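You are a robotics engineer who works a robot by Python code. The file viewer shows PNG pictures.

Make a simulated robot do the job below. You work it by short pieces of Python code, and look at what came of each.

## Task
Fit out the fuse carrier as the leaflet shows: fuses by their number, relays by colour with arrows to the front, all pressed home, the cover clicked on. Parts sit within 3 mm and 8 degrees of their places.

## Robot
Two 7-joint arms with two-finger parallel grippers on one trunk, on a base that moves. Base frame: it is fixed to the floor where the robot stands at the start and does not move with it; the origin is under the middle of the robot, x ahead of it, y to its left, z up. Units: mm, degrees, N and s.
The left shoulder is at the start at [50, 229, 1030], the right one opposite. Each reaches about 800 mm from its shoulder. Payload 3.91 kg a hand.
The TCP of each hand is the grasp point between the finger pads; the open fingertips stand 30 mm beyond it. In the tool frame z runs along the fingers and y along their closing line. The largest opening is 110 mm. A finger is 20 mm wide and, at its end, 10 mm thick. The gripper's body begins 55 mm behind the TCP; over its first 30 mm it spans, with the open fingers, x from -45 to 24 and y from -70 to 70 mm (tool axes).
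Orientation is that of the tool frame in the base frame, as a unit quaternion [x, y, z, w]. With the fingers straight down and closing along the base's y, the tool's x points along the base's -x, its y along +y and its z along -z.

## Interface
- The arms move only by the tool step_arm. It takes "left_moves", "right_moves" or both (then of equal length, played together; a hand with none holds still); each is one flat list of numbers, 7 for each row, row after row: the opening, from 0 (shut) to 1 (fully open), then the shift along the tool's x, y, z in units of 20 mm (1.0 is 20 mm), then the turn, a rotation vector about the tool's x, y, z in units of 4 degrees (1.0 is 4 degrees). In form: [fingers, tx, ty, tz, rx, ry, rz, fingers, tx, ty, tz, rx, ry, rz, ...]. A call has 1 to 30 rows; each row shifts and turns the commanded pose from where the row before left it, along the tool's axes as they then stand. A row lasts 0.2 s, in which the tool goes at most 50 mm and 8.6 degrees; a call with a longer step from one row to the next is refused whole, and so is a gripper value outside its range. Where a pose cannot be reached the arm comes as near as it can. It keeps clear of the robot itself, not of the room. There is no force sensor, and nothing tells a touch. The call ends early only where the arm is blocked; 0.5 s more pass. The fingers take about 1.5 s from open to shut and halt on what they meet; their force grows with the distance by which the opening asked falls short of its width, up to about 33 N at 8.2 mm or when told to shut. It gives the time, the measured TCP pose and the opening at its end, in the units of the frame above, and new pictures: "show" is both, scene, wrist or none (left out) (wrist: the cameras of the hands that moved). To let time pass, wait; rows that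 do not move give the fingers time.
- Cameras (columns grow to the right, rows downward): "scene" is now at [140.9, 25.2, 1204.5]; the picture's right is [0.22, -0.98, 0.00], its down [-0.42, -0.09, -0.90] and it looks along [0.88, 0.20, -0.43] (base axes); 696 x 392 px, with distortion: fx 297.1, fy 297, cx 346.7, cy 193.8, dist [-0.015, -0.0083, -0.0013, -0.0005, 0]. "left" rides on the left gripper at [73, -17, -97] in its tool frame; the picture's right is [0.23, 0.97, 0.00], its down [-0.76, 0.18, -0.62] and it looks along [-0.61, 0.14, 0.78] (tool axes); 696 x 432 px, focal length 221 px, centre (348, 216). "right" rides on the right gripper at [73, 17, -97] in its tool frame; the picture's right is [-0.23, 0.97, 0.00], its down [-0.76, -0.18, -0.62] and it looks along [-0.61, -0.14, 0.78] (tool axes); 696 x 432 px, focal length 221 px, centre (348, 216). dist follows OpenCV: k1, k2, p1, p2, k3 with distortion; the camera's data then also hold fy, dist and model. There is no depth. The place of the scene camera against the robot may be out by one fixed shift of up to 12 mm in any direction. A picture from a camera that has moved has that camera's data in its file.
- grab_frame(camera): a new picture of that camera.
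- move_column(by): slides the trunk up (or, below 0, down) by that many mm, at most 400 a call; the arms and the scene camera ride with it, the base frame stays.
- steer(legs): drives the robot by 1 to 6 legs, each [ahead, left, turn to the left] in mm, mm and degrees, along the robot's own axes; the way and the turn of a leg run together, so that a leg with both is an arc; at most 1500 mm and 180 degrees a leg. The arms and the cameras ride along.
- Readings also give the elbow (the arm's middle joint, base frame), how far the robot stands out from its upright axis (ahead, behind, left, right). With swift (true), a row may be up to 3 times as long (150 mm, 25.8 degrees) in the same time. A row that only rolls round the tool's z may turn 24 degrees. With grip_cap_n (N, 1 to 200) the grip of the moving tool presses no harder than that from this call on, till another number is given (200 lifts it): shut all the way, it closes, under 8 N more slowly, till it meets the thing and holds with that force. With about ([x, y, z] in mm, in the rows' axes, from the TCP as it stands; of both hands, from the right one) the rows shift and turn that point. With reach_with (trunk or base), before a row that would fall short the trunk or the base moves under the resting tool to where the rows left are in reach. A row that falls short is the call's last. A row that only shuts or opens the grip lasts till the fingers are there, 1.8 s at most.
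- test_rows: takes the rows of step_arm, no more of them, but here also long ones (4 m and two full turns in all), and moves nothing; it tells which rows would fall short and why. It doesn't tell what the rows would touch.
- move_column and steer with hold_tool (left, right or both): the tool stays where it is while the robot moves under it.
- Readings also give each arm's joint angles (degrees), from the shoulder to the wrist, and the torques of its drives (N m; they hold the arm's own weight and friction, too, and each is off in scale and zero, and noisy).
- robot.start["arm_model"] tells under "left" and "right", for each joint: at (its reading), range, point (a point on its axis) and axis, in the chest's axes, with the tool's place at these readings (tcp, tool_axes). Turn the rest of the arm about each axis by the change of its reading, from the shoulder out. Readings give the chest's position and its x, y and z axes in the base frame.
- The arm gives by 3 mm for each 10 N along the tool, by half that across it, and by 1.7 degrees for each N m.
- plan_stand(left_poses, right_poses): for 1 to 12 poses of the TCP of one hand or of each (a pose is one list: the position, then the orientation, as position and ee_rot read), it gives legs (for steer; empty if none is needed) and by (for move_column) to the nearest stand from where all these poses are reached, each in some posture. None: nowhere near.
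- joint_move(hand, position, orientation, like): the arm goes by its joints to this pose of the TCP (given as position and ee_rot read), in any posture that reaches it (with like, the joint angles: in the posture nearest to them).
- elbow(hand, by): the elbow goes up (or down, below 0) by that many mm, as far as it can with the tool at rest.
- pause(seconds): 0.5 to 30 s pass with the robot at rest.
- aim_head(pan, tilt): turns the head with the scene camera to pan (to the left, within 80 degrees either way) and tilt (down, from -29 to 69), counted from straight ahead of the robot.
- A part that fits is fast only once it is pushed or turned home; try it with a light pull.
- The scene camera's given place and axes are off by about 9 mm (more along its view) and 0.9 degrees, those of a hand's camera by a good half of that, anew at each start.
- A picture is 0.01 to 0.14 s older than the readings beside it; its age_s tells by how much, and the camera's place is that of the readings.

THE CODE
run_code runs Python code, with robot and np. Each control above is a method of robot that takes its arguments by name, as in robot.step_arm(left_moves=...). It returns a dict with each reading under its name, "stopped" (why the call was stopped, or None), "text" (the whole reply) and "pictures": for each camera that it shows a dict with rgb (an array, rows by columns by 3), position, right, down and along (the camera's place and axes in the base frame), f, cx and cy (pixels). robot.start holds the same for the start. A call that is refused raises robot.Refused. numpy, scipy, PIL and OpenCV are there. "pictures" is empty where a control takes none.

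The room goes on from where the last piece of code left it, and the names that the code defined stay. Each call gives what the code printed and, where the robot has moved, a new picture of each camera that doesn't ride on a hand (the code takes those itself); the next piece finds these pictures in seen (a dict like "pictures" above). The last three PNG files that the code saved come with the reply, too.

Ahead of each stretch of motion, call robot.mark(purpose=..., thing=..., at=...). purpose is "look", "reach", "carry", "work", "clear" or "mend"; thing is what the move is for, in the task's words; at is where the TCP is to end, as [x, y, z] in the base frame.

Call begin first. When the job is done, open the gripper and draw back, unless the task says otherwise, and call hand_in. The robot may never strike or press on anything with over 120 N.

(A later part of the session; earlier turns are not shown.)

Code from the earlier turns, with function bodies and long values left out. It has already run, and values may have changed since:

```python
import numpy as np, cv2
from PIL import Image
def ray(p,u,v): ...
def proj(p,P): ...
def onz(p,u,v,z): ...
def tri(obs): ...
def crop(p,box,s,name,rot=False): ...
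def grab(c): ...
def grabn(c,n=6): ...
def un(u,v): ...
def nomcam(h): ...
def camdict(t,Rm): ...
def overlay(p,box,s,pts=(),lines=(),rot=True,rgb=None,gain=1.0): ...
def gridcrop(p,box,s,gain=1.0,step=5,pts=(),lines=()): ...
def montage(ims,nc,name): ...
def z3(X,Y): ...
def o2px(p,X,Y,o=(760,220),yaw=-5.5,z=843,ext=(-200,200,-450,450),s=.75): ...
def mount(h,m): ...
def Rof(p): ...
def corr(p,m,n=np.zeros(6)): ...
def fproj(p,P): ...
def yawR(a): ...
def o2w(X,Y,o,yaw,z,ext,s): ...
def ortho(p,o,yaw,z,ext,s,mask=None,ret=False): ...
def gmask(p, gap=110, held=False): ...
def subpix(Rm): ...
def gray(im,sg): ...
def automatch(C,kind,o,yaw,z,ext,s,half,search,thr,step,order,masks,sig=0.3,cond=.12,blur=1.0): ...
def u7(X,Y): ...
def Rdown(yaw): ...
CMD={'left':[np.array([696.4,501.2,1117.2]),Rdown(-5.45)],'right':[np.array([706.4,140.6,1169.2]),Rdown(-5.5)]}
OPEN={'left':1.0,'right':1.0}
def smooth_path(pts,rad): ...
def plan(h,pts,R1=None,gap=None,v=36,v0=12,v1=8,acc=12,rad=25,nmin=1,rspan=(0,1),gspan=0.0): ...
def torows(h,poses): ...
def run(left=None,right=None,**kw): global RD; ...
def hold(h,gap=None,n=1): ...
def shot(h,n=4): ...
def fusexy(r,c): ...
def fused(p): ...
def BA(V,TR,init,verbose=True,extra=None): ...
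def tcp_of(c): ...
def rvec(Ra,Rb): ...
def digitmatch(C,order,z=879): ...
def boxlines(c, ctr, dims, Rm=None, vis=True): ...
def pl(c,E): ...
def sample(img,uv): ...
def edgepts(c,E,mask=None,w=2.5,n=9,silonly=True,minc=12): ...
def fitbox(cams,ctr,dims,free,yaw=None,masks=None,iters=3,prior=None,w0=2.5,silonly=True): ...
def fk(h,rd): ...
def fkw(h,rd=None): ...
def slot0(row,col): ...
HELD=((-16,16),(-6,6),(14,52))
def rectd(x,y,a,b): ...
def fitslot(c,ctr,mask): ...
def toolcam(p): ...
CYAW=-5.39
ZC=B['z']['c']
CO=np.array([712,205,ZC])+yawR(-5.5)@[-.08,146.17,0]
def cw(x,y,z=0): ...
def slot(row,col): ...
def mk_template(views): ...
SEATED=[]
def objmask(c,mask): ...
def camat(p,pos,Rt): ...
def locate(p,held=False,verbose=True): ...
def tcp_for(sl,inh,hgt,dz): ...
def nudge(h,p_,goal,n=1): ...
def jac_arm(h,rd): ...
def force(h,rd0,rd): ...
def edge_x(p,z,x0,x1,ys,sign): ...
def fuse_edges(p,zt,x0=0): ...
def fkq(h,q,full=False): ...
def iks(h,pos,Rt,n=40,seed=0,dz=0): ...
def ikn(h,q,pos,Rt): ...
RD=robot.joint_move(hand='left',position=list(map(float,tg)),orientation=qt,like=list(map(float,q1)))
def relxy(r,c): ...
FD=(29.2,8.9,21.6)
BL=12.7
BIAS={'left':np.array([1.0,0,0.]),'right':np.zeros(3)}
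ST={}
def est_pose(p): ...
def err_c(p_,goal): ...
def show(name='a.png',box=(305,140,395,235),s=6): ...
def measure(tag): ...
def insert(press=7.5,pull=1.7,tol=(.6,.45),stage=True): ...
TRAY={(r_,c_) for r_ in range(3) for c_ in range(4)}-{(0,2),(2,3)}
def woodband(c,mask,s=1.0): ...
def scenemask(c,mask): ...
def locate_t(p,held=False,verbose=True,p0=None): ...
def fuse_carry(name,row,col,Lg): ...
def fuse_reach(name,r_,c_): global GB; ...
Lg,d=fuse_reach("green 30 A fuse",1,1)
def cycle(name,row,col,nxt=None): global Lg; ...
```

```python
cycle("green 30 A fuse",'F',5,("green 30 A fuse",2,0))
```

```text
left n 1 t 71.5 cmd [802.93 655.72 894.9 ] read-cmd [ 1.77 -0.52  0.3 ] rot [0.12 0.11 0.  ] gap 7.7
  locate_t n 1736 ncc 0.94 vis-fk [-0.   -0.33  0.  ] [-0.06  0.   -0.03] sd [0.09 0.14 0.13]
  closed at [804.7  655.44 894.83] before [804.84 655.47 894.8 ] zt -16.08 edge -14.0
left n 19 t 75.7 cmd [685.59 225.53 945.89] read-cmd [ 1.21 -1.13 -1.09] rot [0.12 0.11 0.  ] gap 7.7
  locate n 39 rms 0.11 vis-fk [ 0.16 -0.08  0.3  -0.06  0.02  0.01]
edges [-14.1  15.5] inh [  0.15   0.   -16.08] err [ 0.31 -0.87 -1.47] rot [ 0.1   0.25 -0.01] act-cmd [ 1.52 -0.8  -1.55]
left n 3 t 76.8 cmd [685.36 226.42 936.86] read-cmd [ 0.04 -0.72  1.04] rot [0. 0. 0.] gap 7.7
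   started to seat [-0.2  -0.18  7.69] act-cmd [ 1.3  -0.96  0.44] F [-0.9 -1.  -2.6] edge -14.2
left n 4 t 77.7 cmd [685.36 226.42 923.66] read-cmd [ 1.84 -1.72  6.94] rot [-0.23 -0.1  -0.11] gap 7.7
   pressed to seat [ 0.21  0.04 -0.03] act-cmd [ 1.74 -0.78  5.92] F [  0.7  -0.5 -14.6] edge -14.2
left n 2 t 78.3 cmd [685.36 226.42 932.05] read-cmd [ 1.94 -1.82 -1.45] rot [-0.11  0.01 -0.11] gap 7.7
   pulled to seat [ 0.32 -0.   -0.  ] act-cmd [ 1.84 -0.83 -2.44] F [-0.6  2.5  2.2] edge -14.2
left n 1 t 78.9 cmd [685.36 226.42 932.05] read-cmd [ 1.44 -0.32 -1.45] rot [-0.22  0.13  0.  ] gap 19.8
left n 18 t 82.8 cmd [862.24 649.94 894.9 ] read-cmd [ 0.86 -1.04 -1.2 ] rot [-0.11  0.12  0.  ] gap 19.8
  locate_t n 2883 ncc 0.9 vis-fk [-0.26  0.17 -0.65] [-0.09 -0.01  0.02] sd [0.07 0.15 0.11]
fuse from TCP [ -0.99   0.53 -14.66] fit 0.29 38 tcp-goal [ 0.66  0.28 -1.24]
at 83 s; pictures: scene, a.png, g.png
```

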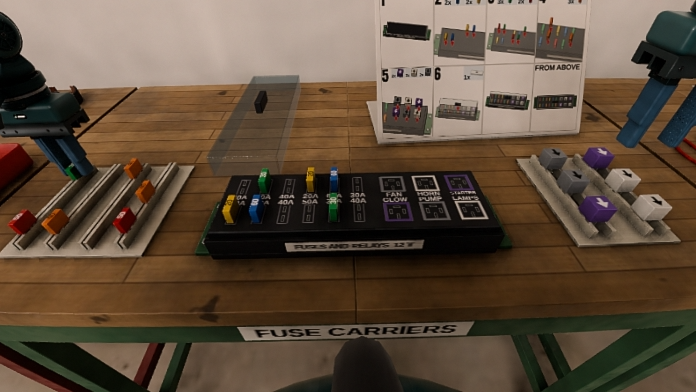

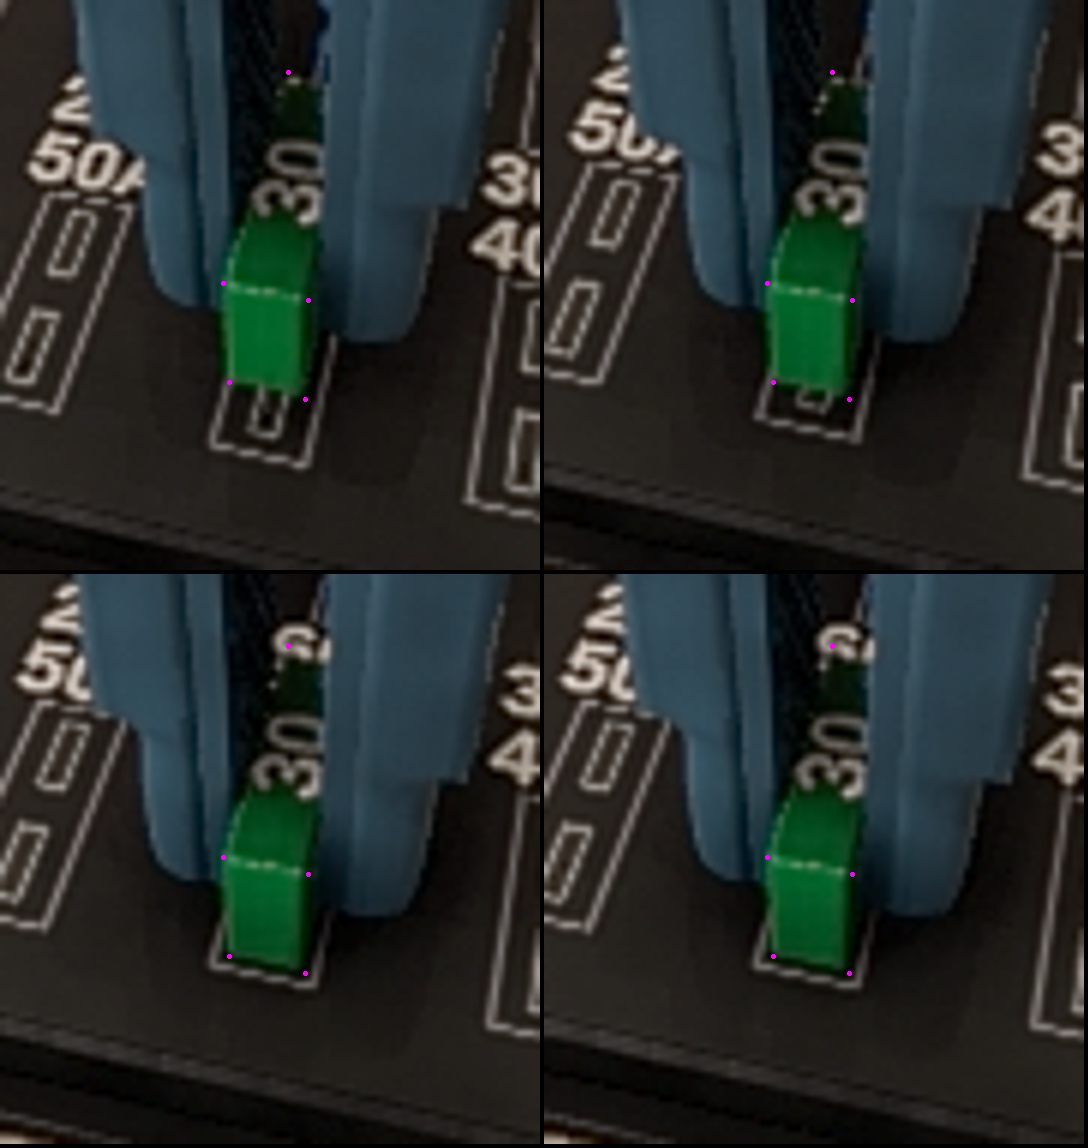

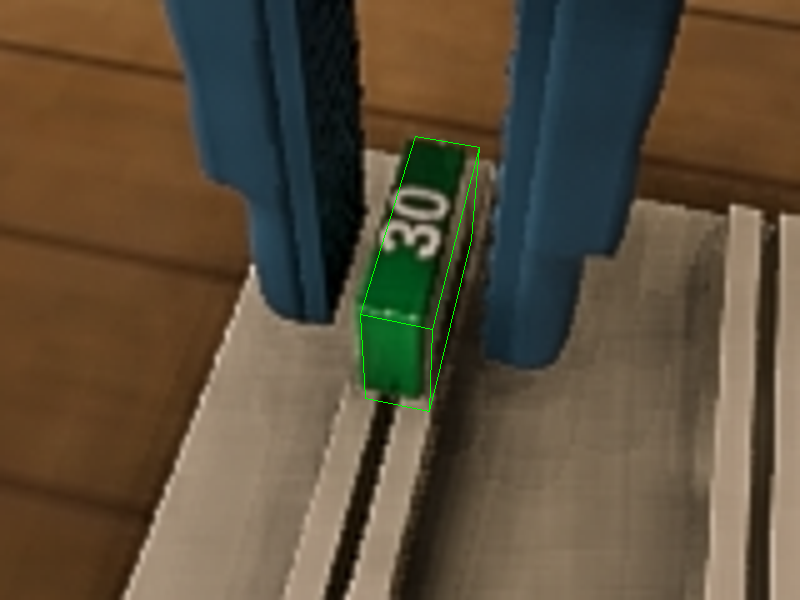

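```python
def insert(press=7.5,pull=1.9,tol=(.6,.45),home=.8):
    h=ST['h'];seat=tcp_for(ST['sl'],ST['inh'],ST['hgt'],0);bl=ST['bl']
    robot.mark(purpose="work",thing=ST['name']+" pressed home",at=list(seat))
    p_=ST['p']['pose'][0];e=err_c(p_,seat)
    if abs(e[0])>tol[0] or abs(e[1])>tol[1]:
        run(nudge(h,p_,seat+[0,0,bl+max(2,e[2]-bl-1)]));p_,e=measure('aligned')
        if abs(e[0])>tol[0] or abs(e[1])>tol[1]: raise RuntimeError('not aligned')
    off=(CMD[h][0]-p_)*[1,1,0];base=seat+off
    run([(base+[0,0,bl+d],CMD[h][1],OPEN[h]) for d in(1,-3,-6.5)]);p_,e=measure('started')
    if e[2]>bl-3.0: raise RuntimeError('did not enter')
    run(plan(h,[base+[0,0,-press]],v=5,v0=4.5,v1=3.5));p_,e=measure('pressed');zp=e[2]
    if e[2]>home: raise RuntimeError('not home')
    run(plan(h,[[base[0],base[1],p_[2]+pull]],v=7,v0=7,v1=3));p_,e=measure('pulled')
    if e[2]-zp>.5: raise RuntimeError('came loose')
    SEATED.append((ST['sl'],ST['dims']))
cycle("green 30 A fuse",'B',6,("red 50 A fuse",0,3))
```

```text
left n 1 t 83.6 cmd [862.24 649.94 894.9 ] read-cmd [ 0.96 -1.04 -1.2 ] rot [-0.11  0.12  0.  ] gap 7.8
  locate_t n 3055 ncc 0.9 vis-fk [-0.08  0.23 -0.67] [-0.11 -0.    0.01] sd [0.07 0.14 0.1 ]
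  closed at [864.74 649.98 893.65] before [864.56 649.92 893.66] zt -14.9 edge -14.4
left n 20 t 88.0 cmd [736.58 189.01 944.67] read-cmd [ 1.02 -1.31 -2.77] rot [-0.11  0.12  0.  ] gap 7.8
  locate n 43 rms 0.12 vis-fk [ 0.45  0.18 -0.82 -0.04  0.02  0.07]
edges [-14.6  13. ] inh [ -0.35   0.   -14.9 ] err [ 0.1  -0.35 -1.61] rot [-0.16  0.16 -0.  ] act-cmd [ 1.62 -0.73 -1.65]
left n 3 t 89.0 cmd [736.51 189.37 934.63] read-cmd [ 2.29 -0.47  0.37] rot [-0.33  0.25  0.  ] gap 7.8
   started to seat [0.36 0.25 6.51] act-cmd [ 2.   -0.52  0.31] F [ 1.   1.5 -3. ] edge -14.5
left n 4 t 90.0 cmd [736.51 189.37 920.93] read-cmd [ 1.49 -2.17  6.97] rot [-0.23  0.01  0.12] gap 7.8
   pressed to seat [0.19 0.12 0.14] act-cmd [ 1.82 -0.63  7.64] F [  1.2  -1.5 -19.1] edge -14.7
left n 2 t 90.6 cmd [736.51 189.37 930.47] read-cmd [ 1.59 -2.27 -2.57] rot [0.01 0.11 0.12] gap 7.8
   pulled to seat [0.25 0.03 0.19] act-cmd [ 1.87 -0.73 -1.85] F [-0.7  0.9  3.1] edge -14.8
left n 1 t 91.2 cmd [736.51 189.37 930.47] read-cmd [ 2.39 -1.37 -1.27] rot [-0.11  0.12  0.12] gap 19.8
left n 15 t 94.5 cmd [728.48 512.66 894.9 ] read-cmd [ 1.52 -1.16 -0.8 ] rot [-0.1   0.35  0.  ] gap 19.8
  locate_t n 5708 ncc 0.97 vis-fk [ 0.28 -0.4  -0.59] [-0.01 -0.03 -0.04] sd [0.05 0.06 0.06]
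fuse from TCP [  0.13   1.18 -14.84] fit 0.24 38 tcp-goal [-0.38 -1.32 -1.06]
at 95 s; pictures: scene, a.png, g.png
```

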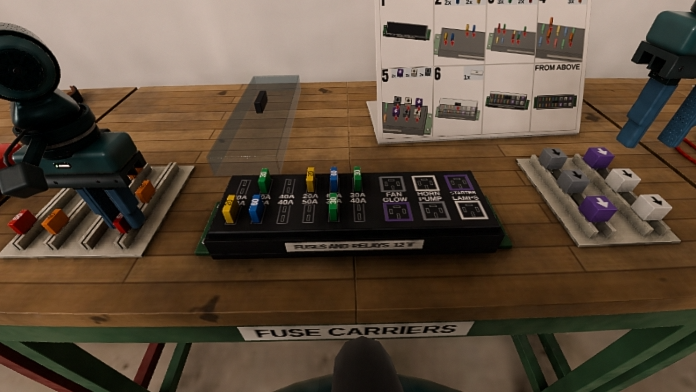

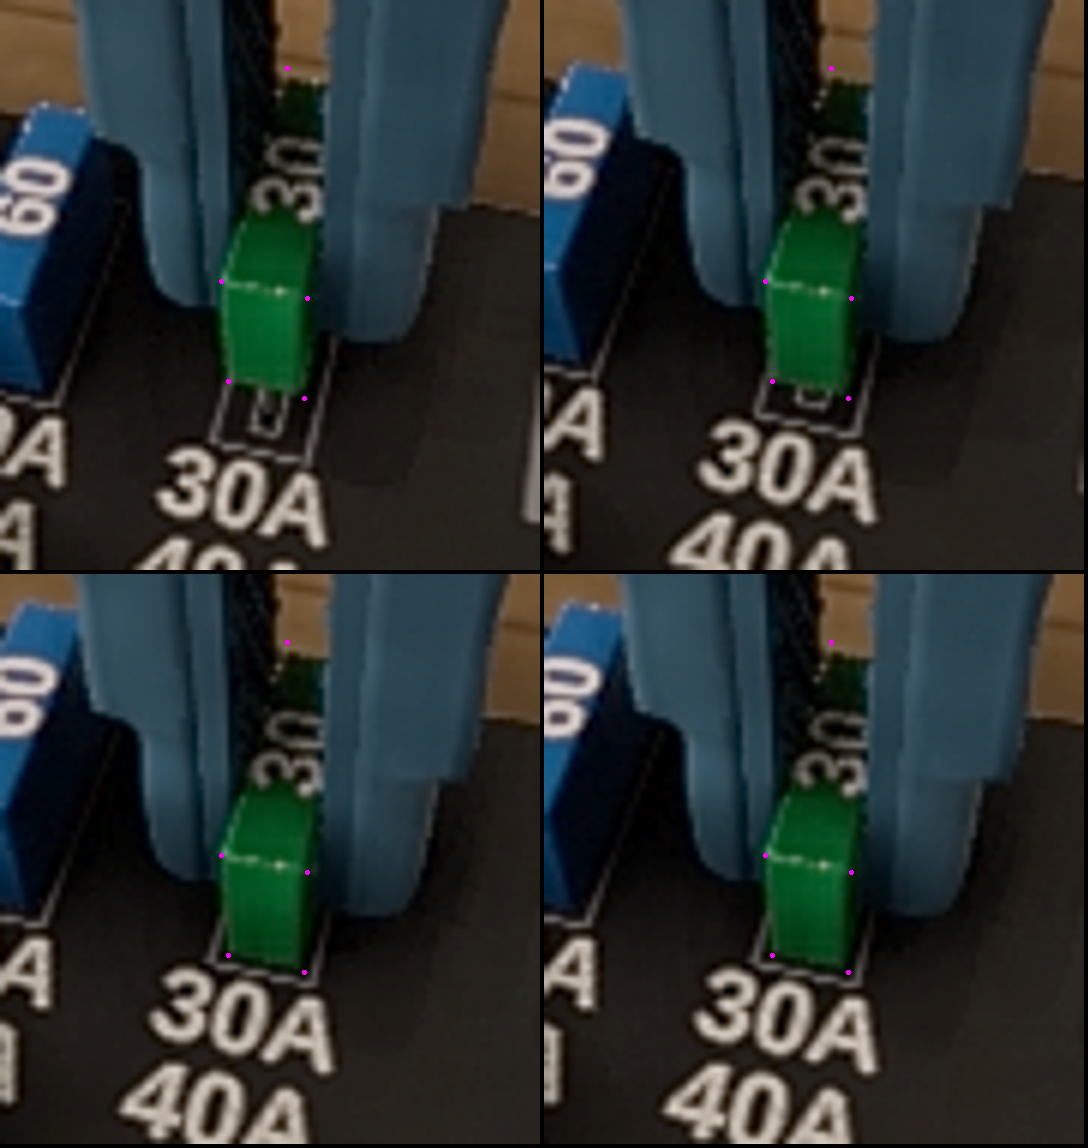

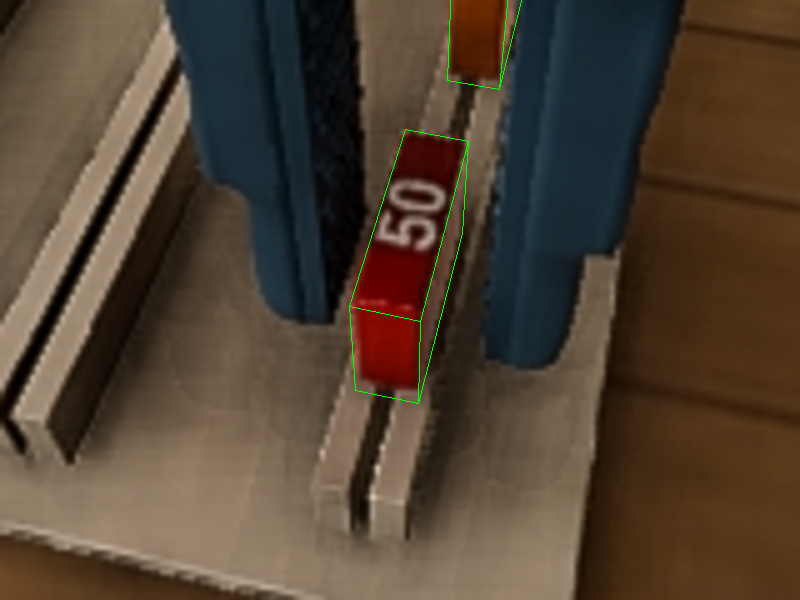

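```python
BIAS['left']=np.array([1.3,-.2,-.4])
cycle("red 50 A fuse",'B',1,("red 50 A fuse",0,0))
```

```text
left n 1 t 95.3 cmd [728.48 512.66 894.9 ] read-cmd [ 2.22 -0.66 -0.1 ] rot [0.12 0.11 0.12] gap 7.7
  locate_t n 5791 ncc 0.97 vis-fk [ 0.28 -0.01 -1.06] [-0.04 -0.03  0.01] sd [0.04 0.06 0.05]
  closed at [730.87 511.7  894.05] before [730.09 511.18 893.84] zt -15.3 edge -13.9
left n 12 t 98.2 cmd [751.16 348.2  945.44] read-cmd [ 2.34 -0.2  -0.14] rot [0.01 0.23 0.12] gap 7.7
  locate n 9 rms 0.06 vis-fk [ 0.28  0.18 -0.63  0.01 -0.   -0.02]
edges [-14.3  13.1] inh [ -0.05   0.   -15.3 ] err [ 1.36  0.07 -0.57] rot [-0.16  0.16  0.07] act-cmd [ 3.06 -0.29 -0.97]
left n 1 t 98.7 cmd [749.8  348.25 944.5 ] read-cmd [ 2.9  -1.35 -2.5 ] rot [0.01 0.11 0.12] gap 7.7
   aligned to seat [ 0.13 -0.13 14.52] act-cmd [ 3.17 -0.43 -1.15] F [-0.1 -0.2 -1.1] edge -14.3
left n 3 t 99.7 cmd [749.69 348.4  935.04] read-cmd [ 1.41 -0.9   0.36] rot [-0.23  0.01  0.12] gap 7.7
   started to seat [-0.44 -0.05  6.7 ] act-cmd [ 2.72 -0.44  0.5 ] F [-0.6  0.3 -4.1] edge -14.3
left n 4 t 100.7 cmd [749.69 348.4  921.34] read-cmd [ 2.61 -0.5   7.26] rot [-0.23 -0.1   0.12] gap 7.7
   pressed to seat [-0.22 -0.03 -0.03] act-cmd [ 2.95 -0.45  7.47] F [  1.3  -2.7 -19.8] edge -14.1
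left n 2 t 101.3 cmd [749.69 348.4  930.71] read-cmd [ 2.81 -0.6  -2.11] rot [-0.11  0.12  0.12] gap 7.7
   pulled to seat [-0.12 -0.1   0.26] act-cmd [ 3.04 -0.52 -1.61] F [-0.9 -0.2 -0.2] edge -14.1
left n 1 t 101.9 cmd [749.69 348.4  930.71] read-cmd [ 2.71 -0.5  -2.01] rot [-0.11  0.12  0.12] gap 20.0
left n 15 t 105.2 cmd [742.99 661.93 894.9 ] read-cmd [ 2.71 -1.73 -2.5 ] rot [-0.11  0.12  0.12] gap 20.0
  locate_t n 3555 ncc 0.96 vis-fk [ 0.49 -0.69 -1.62] [ 0.01 -0.03 -0.03] sd [0.06 0.12 0.1 ]
fuse from TCP [ -2.62   0.99 -14.04] fit 0.28 38 tcp-goal [ 2.2  -0.85 -1.86]
at 105 s; pictures: scene, a.png, g.png
```

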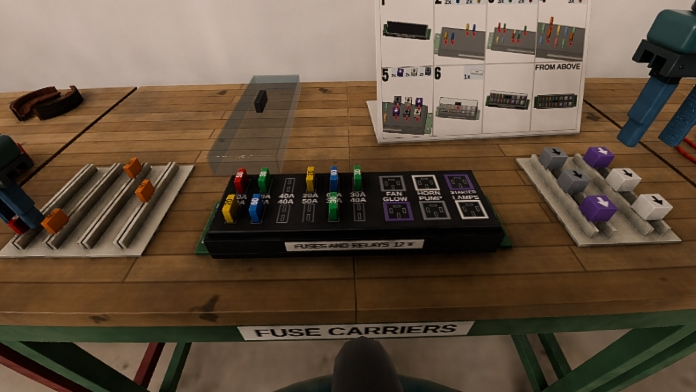

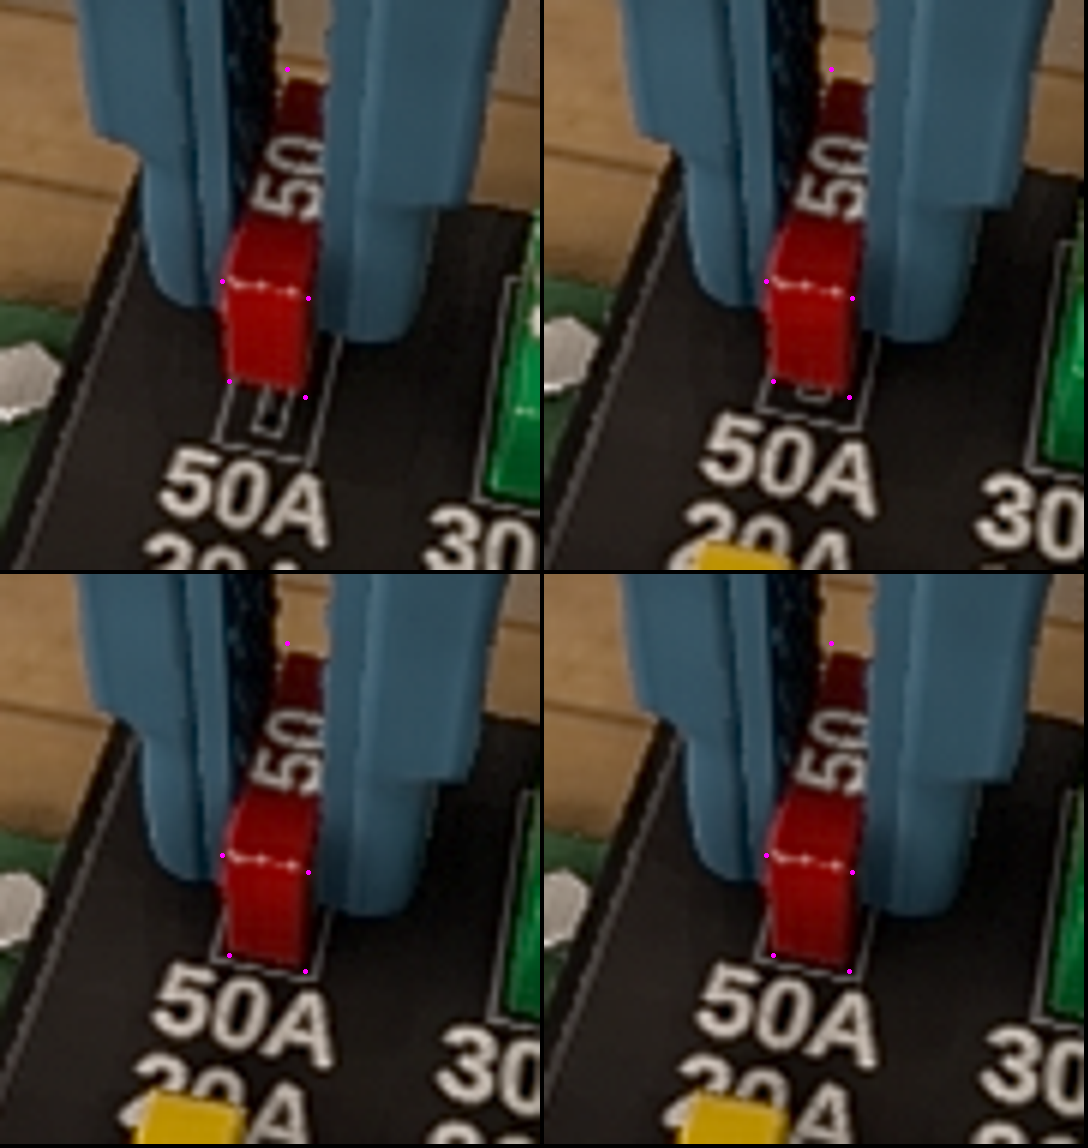

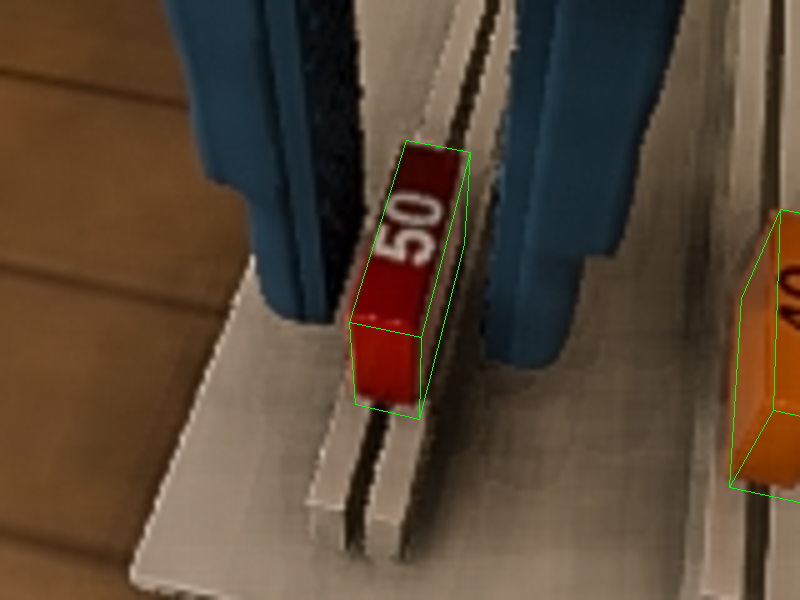

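```python
def rebase(h,p_,w=.7):
    CMD[h][0]=CMD[h][0]+w*(p_-CMD[h][0])
def fuse_carry(name,row,col,Lg):
    h='left';sl=slot(row,col)
    run(hold(h,0));assert 6<RD['left_finger_gap']<9.5
    Lc=fused(shot(h));pc=locate_t(Lc,HELD)[0];zt=878.75-pc[2];e0=fuse_edges(Lc,zt)[0];ST['Lc']=Lc
    print('  closed at',pc,'before',Lg['pose'][0],'zt',round(zt,2),'edge',round(e0,2))
    inh=np.array([e0+14.1,0,zt]);end=tcp_for(sl,inh,21.6,BL+3.5);p0=CMD[h][0]
    robot.mark(purpose="carry",thing=name,at=list(tcp_for(sl,inh,21.6,0)))
    run(plan(h,[[p0[0],p0[1],983],[end[0],end[1],983],end],Rdown(CYAW),v=40,v0=11,v1=2.5,acc=7.5,rad=[45,19]))
    p=fused(shot(h));e=fuse_edges(p,zt)
    if abs(e[0]-e0)>.65: print('  SHIFTED in hand',e[0]-e0);inh[2]+=(e[0]-e0+.2)/.40
    else: inh[0]=e[0]+14.3
    p_,R_=locate(p,HELD);p['pose']=(p_,R_)
    print('edges',np.array(e),'inh',inh,'err',err_c(p_,tcp_for(sl,inh,21.6,BL+3.5)),'rot',rvec(R_,Rdown(CYAW)),'act-cmd',p_-CMD[h][0]);rebase(h,p_)
    ST.update(name=name,sl=sl,inh=inh,p=p,free=RD,pics=[Lc,p],h=h,hgt=21.6,bl=BL,held=HELD,dims=FD)
def fuse_reach(name,r_,c_):
    h='left';c0=CMD[h][0].copy()
    robot.mark(purpose="clear",thing=ST['name'],at=list(c0))
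    run(hold(h,20))
    g=fusexy(r_,c_)+[.4,.1,15.9];robot.mark(purpose="reach",thing=name,at=list(g));e=g
    run(plan(h,[[c0[0],c0[1],967],[e[0],e[1],967],e],v=42,v0=11,v1=2.5,acc=8,rad=[17,40]))
    p=fused(shot(h));pe=locate_t(p)[0];c=p['c'];rebase(h,pe,.5)
    x,er,n=fitbox([c],fusexy(r_,c_),(28.4,8.3,21),[0,1]);d=err_c(x[:3],pe)
    print('fuse from TCP',d,'fit',round(er,2),n,'tcp-goal',pe-g)
    L=[]
    for a in TRAY: L+=pl(c,boxlines(c,fusexy(*a),FD))
    overlay(p,(270,130,430,250),5,lines=L).save('g.png');TRAY.discard((r_,c_))
    return p,d
CMD['left'][0]=CMD['left'][0]+[3.1,-.8,-1.4]
cycle("red 50 A fuse",'F',4,("orange 40 A fuse",0,1))
```

```text
left n 1 t 106.2 cmd [746.09 661.13 893.5 ] read-cmd [ 0.51 -0.43 -0.3 ] rot [0.   0.   0.12] gap 8.0
  locate_t n 3712 ncc 0.96 vis-fk [ 0.42 -0.57 -1.63] [-0.01 -0.02  0.05] sd [0.06 0.12 0.09]
  closed at [747.   660.71 893.58] before [746.99 660.26 893.04] zt -14.83 edge -15.8
left n 18 t 110.0 cmd [691.72 257.31 944.57] read-cmd [-1.22 -0.31  1.13] rot [-0.11  0.12  0.12] gap 8.0
  locate n 37 rms 0.11 vis-fk [ 0.25  0.17 -0.17 -0.06 -0.01  0.01]
edges [-16.2  12.5] inh [ -1.9    0.   -14.83] err [0.39 0.47 0.19] rot [-0.12  0.21  0.02] act-cmd [0.64 0.42 0.19]
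left n 3 t 110.9 cmd [691.73 257.16 934.57] read-cmd [ 0.17 -1.06  2.13] rot [-0.11  0.01  0.12] gap 8.0
   started to seat [-0.33 -0.05  8.71] act-cmd [-0.14  0.11  2.51] F [ 0.3 -0.9 -4.7] edge -16.1
left n 4 t 111.9 cmd [691.73 257.16 920.87] read-cmd [-0.53  0.04  7.83] rot [0.   0.   0.12] gap 8.0
   pressed to seat [-0.16 -0.18  0.19] act-cmd [ 0.02 -0.04  7.69] F [ -0.6  -4.4 -17.8] edge -16.1
left n 2 t 112.6 cmd [691.73 257.16 930.45] read-cmd [-0.33  0.04 -1.75] rot [0.01 0.23 0.12] gap 8.0
   pulled to seat [-0.03 -0.07  0.29] act-cmd [ 0.16  0.05 -1.79] F [-0.5  0.1  5.2] edge -16.1
left n 1 t 113.8 cmd [691.73 257.16 930.45] read-cmd [-1.23 -1.16  0.75] rot [-0.11  0.12  0.12] gap 20.2
left n 16 t 117.4 cmd [739.82 611.67 894.9 ] read-cmd [-2.42  0.73 -0.6 ] rot [-0.1   0.23  0.12] gap 20.2
  locate_t n 4999 ncc 0.96 vis-fk [ 0.1  -0.84  0.54] [ 0.05  0.06 -0.04] sd [0.04 0.08 0.05]
fuse from TCP [  0.27  -0.18 -15.11] fit 0.26 37 tcp-goal [-0.66  0.24 -0.79]
at 117 s; pictures: scene, a.png, g.png
```

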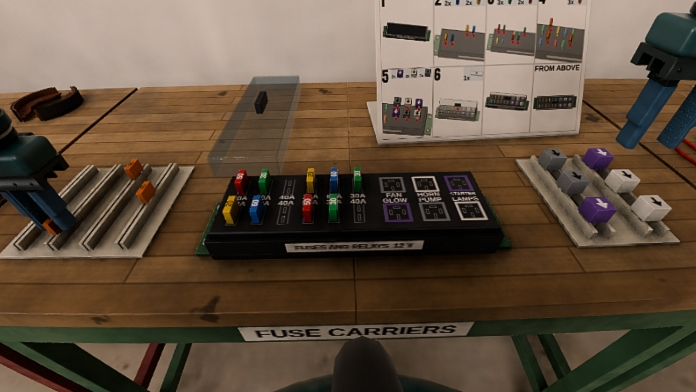

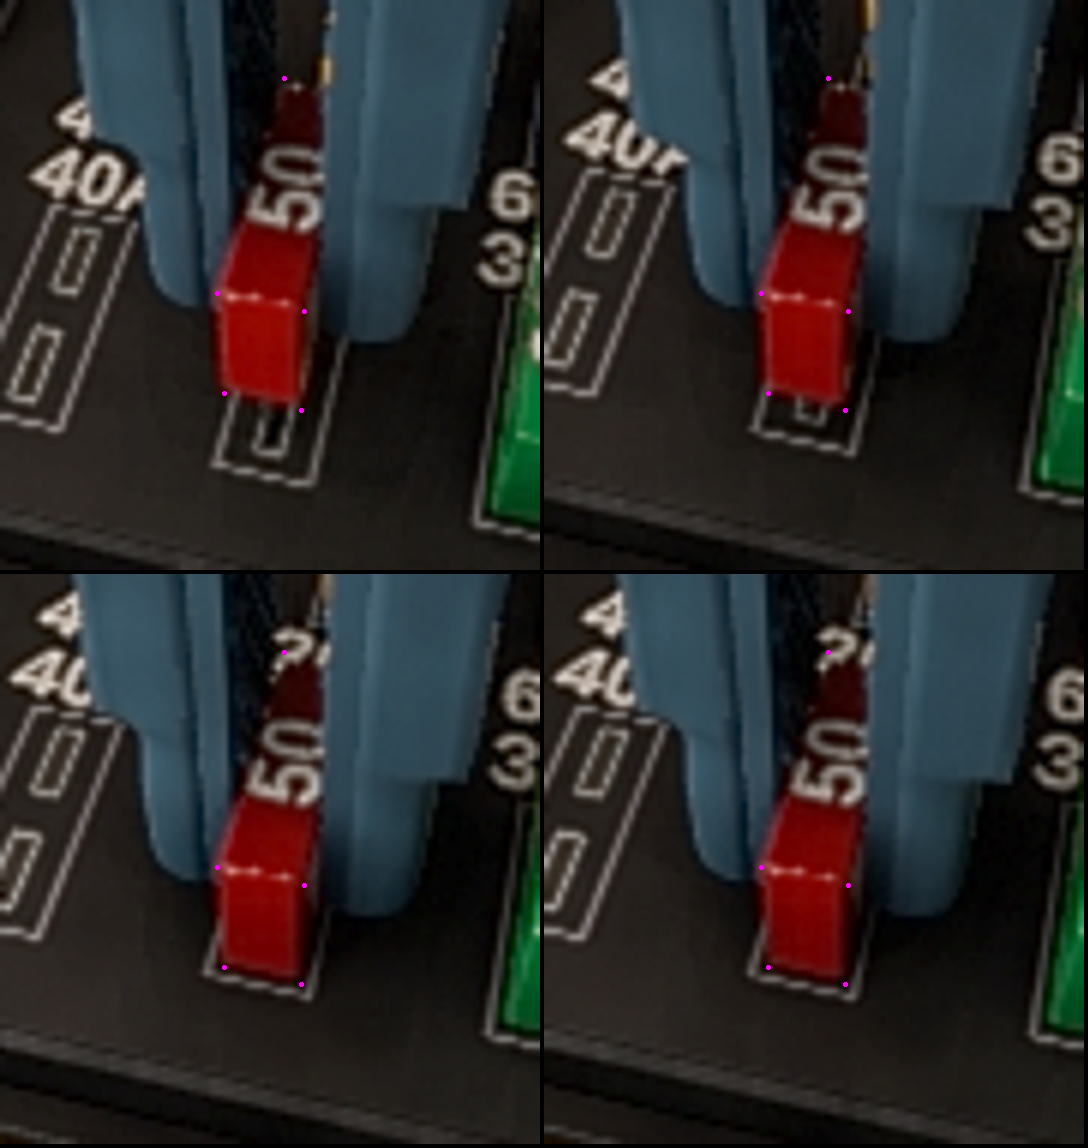

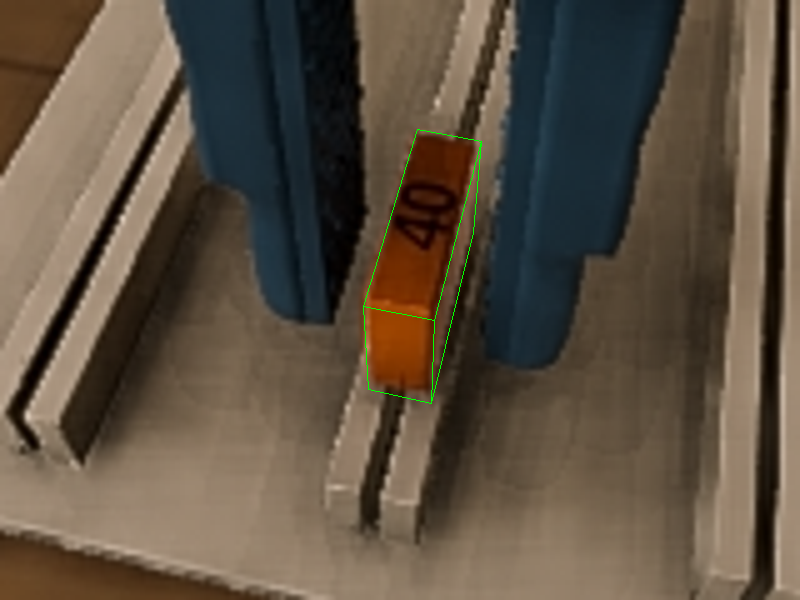

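```python
cycle("orange 40 A fuse",'B',3,("orange 40 A fuse",1,3))
```

```text
left n 1 t 118.0 cmd [739.49 611.79 894.51] read-cmd [-1.29  0.71  0.69] rot [-0.1   0.23  0.12] gap 7.8
  locate_t n 5043 ncc 0.97 vis-fk [ 0.34 -0.76  0.19] [ 0.07  0.06 -0.  ] sd [0.04 0.08 0.05]
  closed at [739.14 611.93 894.92] before [739.16 611.91 894.11] zt -16.17 edge -12.6
left n 16 t 121.7 cmd [745.31 284.39 945.9 ] read-cmd [-1.21 -2.29 -0.4 ] rot [-0.1   0.23  0.12] gap 7.8
  locate n 23 rms 0.06 vis-fk [ 0.2   0.   -0.54 -0.04  0.01  0.08]
edges [-12.8  14.2] inh [  1.5    0.   -16.17] err [-0.68 -1.65 -0.11] rot [-0.02  0.18  0.06] act-cmd [-0.84 -1.58 -0.11]
left n 1 t 122.2 cmd [745.56 284.87 944.82] read-cmd [ 0.44  0.43 -0.12] rot [-0.1   0.23  0.12] gap 7.8
   aligned to seat [ 0.58  0.52 14.78] act-cmd [ 0.38 -0.01 -0.34] F [ 0.3 -0.3 -0.8] edge -12.8
left n 3 t 123.3 cmd [744.93 284.4  935.9 ] read-cmd [-1.23 -0.2   1.9 ] rot [-0.22  0.24  0.  ] gap 7.8
   started to seat [-0.09  0.15  7.65] act-cmd [0.31 0.14 1.45] F [ 0.2  1.6 -3.5] edge -12.7
left n 4 t 124.2 cmd [744.93 284.4  922.2 ] read-cmd [-0.33 -0.5   7.4 ] rot [-0.35 -0.1   0.  ] gap 7.8
   pressed to seat [-0.    0.11  0.01] act-cmd [0.39 0.1  7.51] F [  0.9  -0.1 -14.5] edge -12.5
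left n 2 t 124.8 cmd [744.93 284.4  931.61] read-cmd [-0.23 -0.5  -1.91] rot [-0.11  0.12 -0.11] gap 7.8
   pulled to seat [0.01 0.09 0.25] act-cmd [ 0.4   0.08 -1.67] F [-2.7  3.2  6.6] edge -12.5
left n 1 t 125.5 cmd [744.93 284.4  931.61] read-cmd [-1.03  0.3   3.19] rot [ 0.    0.   -0.11] gap 19.8
left n 13 t 128.5 cmd [789.84 506.86 894.9 ] read-cmd [-1.04  0.64  0.6 ] rot [0.01 0.11 0.12] gap 19.8
  locate_t n 1661 ncc 0.96 vis-fk [ 0.23  0.23 -0.7 ] [-0.01  0.01 -0.  ] sd [0.11 0.15 0.17]
fuse from TCP [  0.32  -1.83 -15.42] fit 0.25 38 tcp-goal [-0.34  1.74 -0.48]
at 128 s; pictures: scene, a.png, g.png
```

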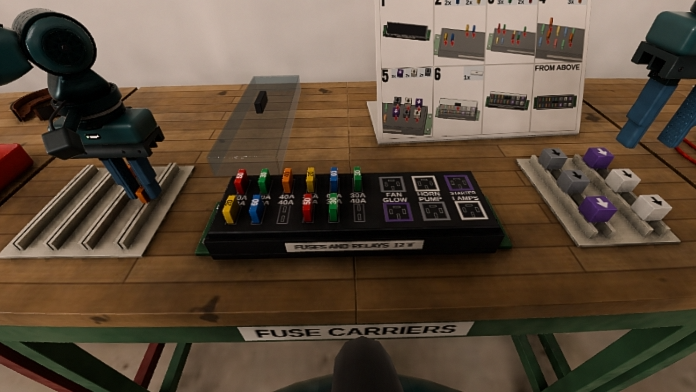

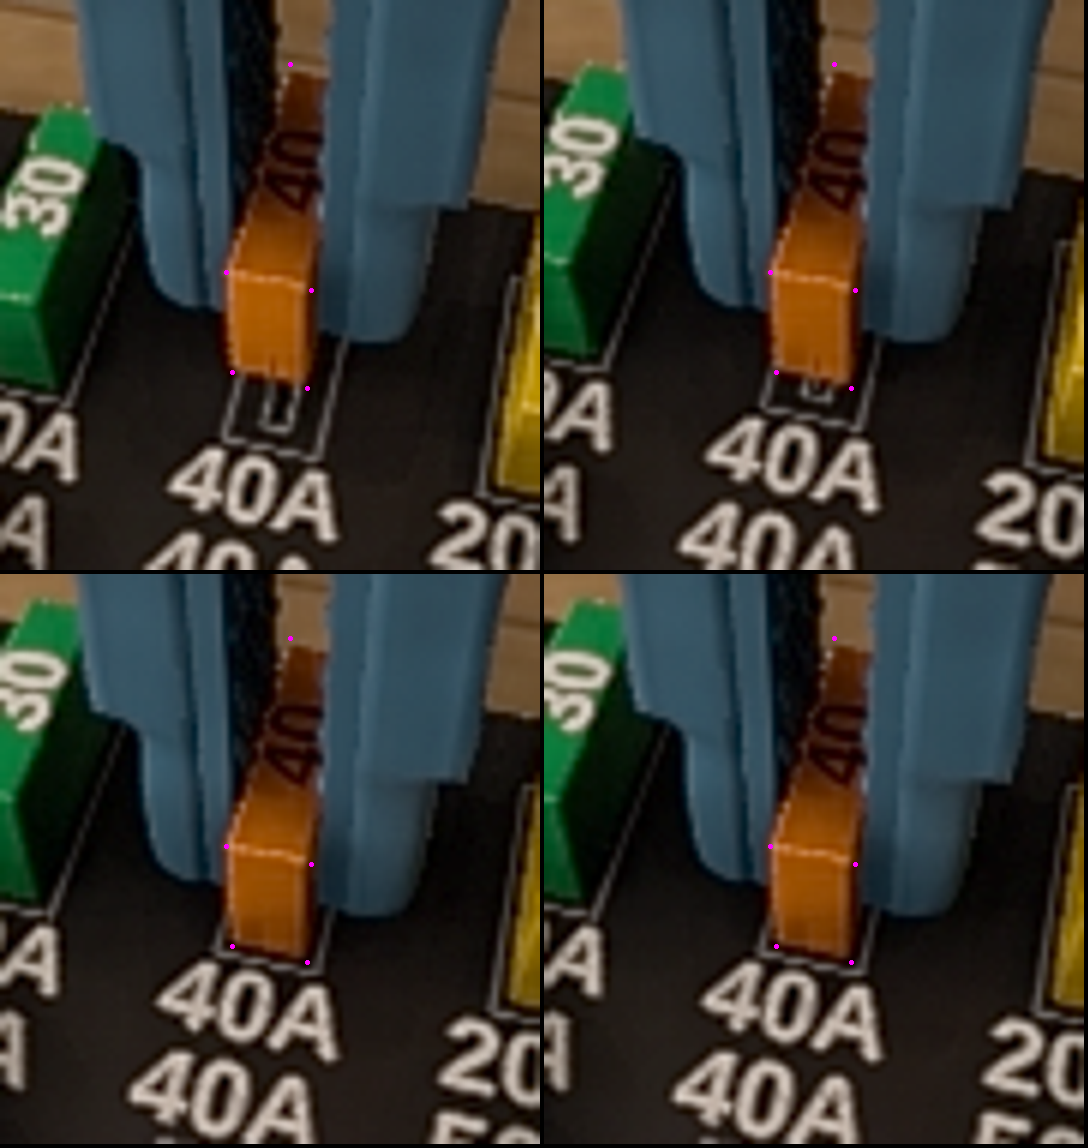

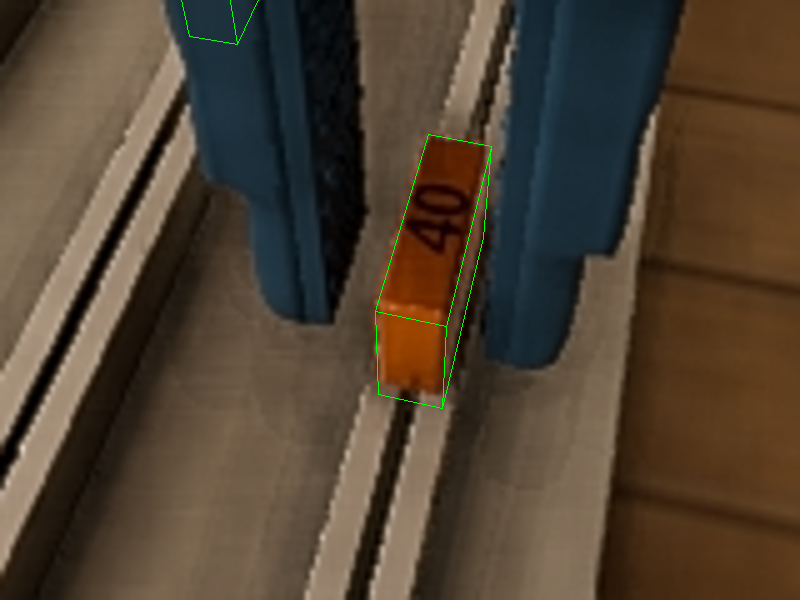

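```python
_hold=hold
def closerows(h,dy,gap):
    if abs(dy)<1.0: return _hold(h,0)
    q=CMD[h][0]+yawR(CYAW)@[0,dy*.9,0];return [(q,CMD[h][1],gap/110),(q,CMD[h][1],0.)]
def fuse_carry(name,row,col,Lg):
    h='left';sl=slot(row,col)
    run(closerows(h,Lg['dy'],14));assert 6<RD['left_finger_gap']<9.5
    Lc=fused(shot(h));pc=locate_t(Lc,HELD)[0];zt=878.75-pc[2];e0=fuse_edges(Lc,zt)[0];ST['Lc']=Lc
    print('  closed at',pc,'before',Lg['pose'][0],'zt',round(zt,2),'edge',round(e0,2))
    inh=np.array([e0+14.1,0,zt]);end=tcp_for(sl,inh,21.6,BL+3.5);p0=CMD[h][0]
    robot.mark(purpose="carry",thing=name,at=list(tcp_for(sl,inh,21.6,0)))
    run(plan(h,[[p0[0],p0[1],983],[end[0],end[1],983],end],Rdown(CYAW),v=40,v0=11,v1=2.5,acc=7.5,rad=[45,19]))
    p=fused(shot(h));e=fuse_edges(p,zt)
    if abs(e[0]-e0)>.65: print('  SHIFTED in hand',e[0]-e0);inh[2]+=(e[0]-e0+.2)/.40
    else: inh[0]=e[0]+14.3
    p_,R_=locate(p,HELD);p['pose']=(p_,R_)
    print('edges',np.array(e),'inh',inh,'err',err_c(p_,tcp_for(sl,inh,21.6,BL+3.5)),'rot',rvec(R_,Rdown(CYAW)),'act-cmd',p_-CMD[h][0]);rebase(h,p_,.5)
    ST.update(name=name,sl=sl,inh=inh,p=p,free=RD,pics=[Lc,p],h=h,hgt=21.6,bl=BL,held=HELD,dims=FD)
Lg['dy']=-1.83
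cycle("orange 40 A fuse",'F',3,("orange 40 A fuse",2,2))
```

```text
left n 2 t 129.1 cmd [789.51 506.09 894.66] read-cmd [ 0.69  0.61 -0.86] rot [-0.11  0.12  0.12] gap 8.1
  locate_t n 1802 ncc 0.96 vis-fk [ 0.08 -0.3  -0.61] [ 0.01  0.   -0.04] sd [0.1  0.14 0.15]
  closed at [789.64 506.82 894.58] before [789.49 508.6  894.42] zt -15.83 edge -13.6
left n 14 t 132.2 cmd [692.54 289.37 945.57] read-cmd [-0.74 -0.27  0.33] rot [0.01 0.11 0.12] gap 8.1
  locate n 29 rms 0.04 vis-fk [ 0.24 -0.15  0.5  -0.01  0.03 -0.02]
edges [-13.9  14.6] inh [  0.4    0.   -15.83] err [-0.19  0.45 -0.09] rot [-0.04  0.17 -0.04] act-cmd [-0.05  0.46 -0.09]
left n 3 t 133.2 cmd [692.66 289.13 935.57] read-cmd [-1.66 -0.63  0.33] rot [-0.11  0.12  0.  ] gap 8.1
   started to seat [0.06 0.01 7.63] act-cmd [0.04 0.23 1.43] F [ 0.4  0.3 -3.3] edge -13.8
left n 4 t 134.1 cmd [692.66 289.13 921.87] read-cmd [-1.36 -0.33  8.53] rot [-0.12 -0.11  0.12] gap 8.1
   pressed to seat [ 0.01 -0.11 -0.05] act-cmd [-0.03  0.11  7.45] F [  1.2  -2.2 -17.6] edge -13.8
left n 2 t 134.7 cmd [692.66 289.13 931.22] read-cmd [-1.16 -0.33 -0.72] rot [0.13 0.34 0.12] gap 8.1
   pulled to seat [ 0.17 -0.11  0.06] act-cmd [ 0.13  0.1  -1.79] F [1.1 1.1 4.7] edge -13.8
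left n 1 t 135.7 cmd [692.66 289.13 931.22] read-cmd [ 0.54 -0.33  1.98] rot [0.01 0.11 0.12] gap 19.8
left n 14 t 138.9 cmd [854.16 550.67 894.9 ] read-cmd [0.34 1.03 0.8 ] rot [0.12 0.11 0.12] gap 19.8
  locate_t n 2907 ncc 0.83 vis-fk [ 0.2  -0.61  0.61] [-0.03  0.02  0.01] sd [0.11 0.18 0.13]
fuse from TCP [ -0.98   0.42 -16.28] fit 0.27 36 tcp-goal [ 0.87 -0.41  0.38]
at 139 s; pictures: scene, a.png, g.png
```

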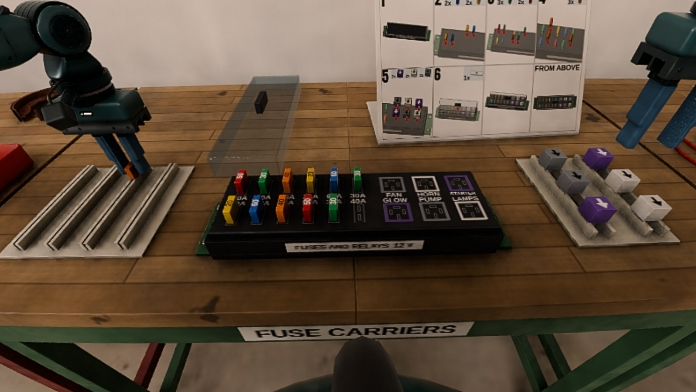

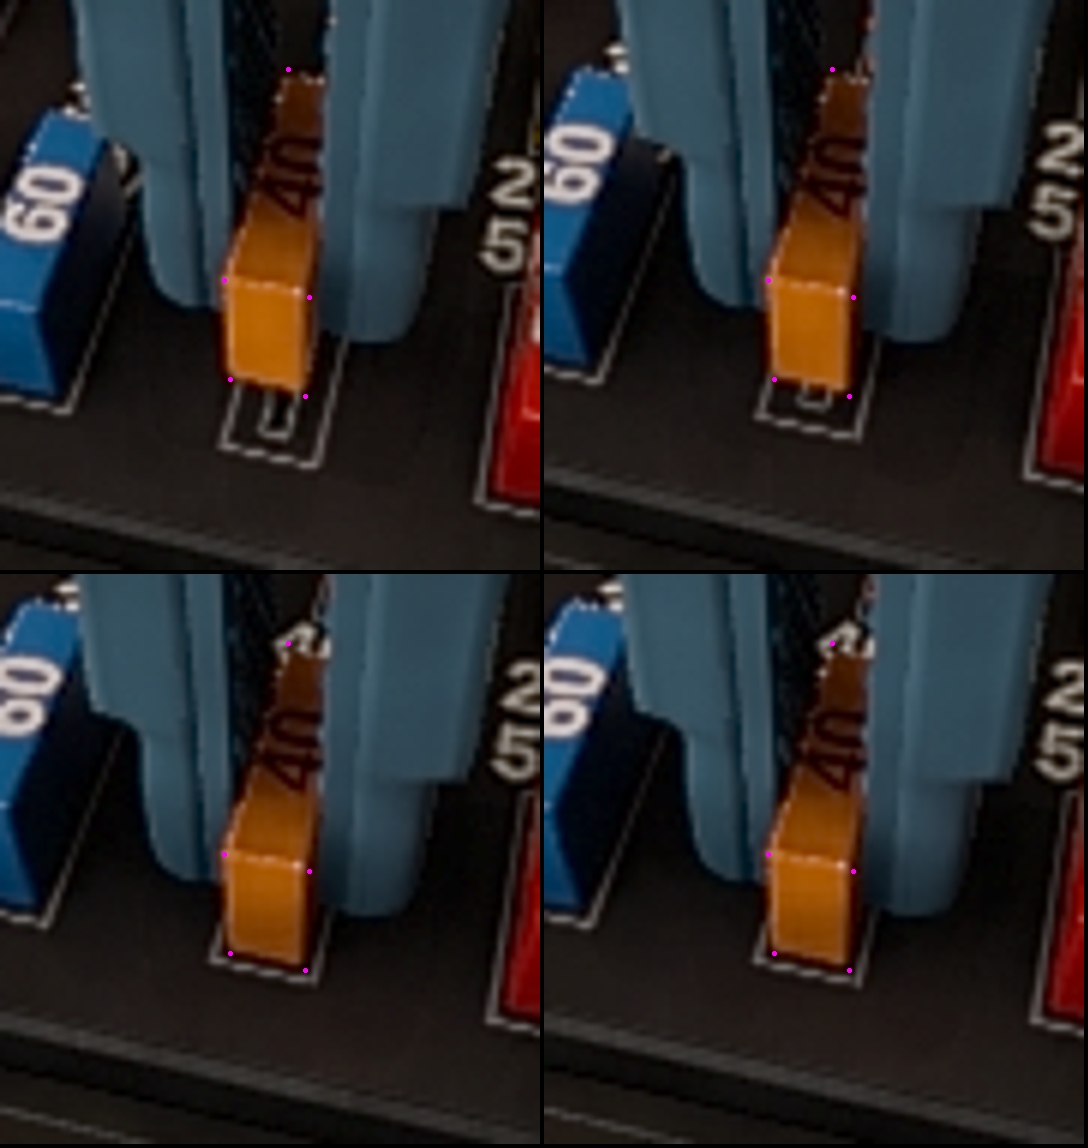

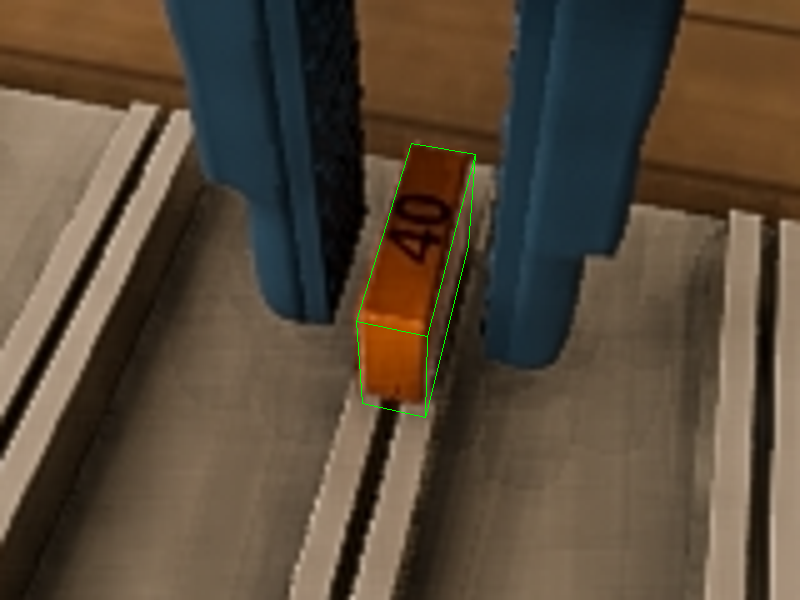

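```python
Lg['dy']=d[1]
cycle("orange 40 A fuse",'F',6)
LF6=ST['pics'][1];c=LF6['c']
Image.fromarray(ortho(c,CO,CYAW,ZC,(-60,60,-345,-165),7)).save('b.png')
S=shot('scene');crop(S,(190,150,530,270),4,'c.png')
```

```text
left n 1 t 139.7 cmd [854.6  550.46 895.09] read-cmd [-0.1   1.14  0.71] rot [0.01 0.11 0.  ] gap 7.5
  locate_t n 3125 ncc 0.85 vis-fk [ 0.18 -0.75  0.2 ] [ 0.05  0.   -0.08] sd [0.1  0.16 0.12]
  closed at [855.07 550.09 895.52] before [855.03 550.25 895.28] zt -16.77 edge -14.1
left n 17 t 143.5 cmd [684.02 193.75 946.51] read-cmd [ 0.78 -1.45  0.29] rot [0.01 0.11 0.  ] gap 7.5
  locate n 31 rms 0.11 vis-fk [-0.07  0.    0.83 -0.03 -0.02 -0.13]
edges [-14.4  14.7] inh [ -0.1    0.   -16.77] err [0.06 0.04 0.13] rot [-0.12  0.12  0.01] act-cmd [0.17 0.02 0.13]
left n 3 t 144.3 cmd [684.04 193.73 936.51] read-cmd [-0.24 -1.33  2.19] rot [-0.23  0.01  0.12] gap 7.5
   started to seat [-0.44  0.12  8.48] act-cmd [-0.34  0.18  2.28] F [-0.7  1.1 -3.9] edge -14.3
left n 4 t 145.3 cmd [684.04 193.73 922.81] read-cmd [-1.04 -0.53  7.49] rot [-0.23  0.01  0.12] gap 7.5
   pressed to seat [-0.29  0.04  0.13] act-cmd [-0.2   0.08  7.63] F [  0.1  -0.6 -14.3] edge -14.3
left n 2 t 145.9 cmd [684.04 193.73 932.34] read-cmd [-0.94 -0.63 -2.04] rot [ 0.11 -0.01  0.12] gap 7.5
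   pulled to seat [-0.29 -0.08  0.07] act-cmd [-0.21 -0.04 -1.96] F [-2.7  1.1  5.6] edge -14.3
at 146 s; pictures: scene, a.png, b.png, c.png
```

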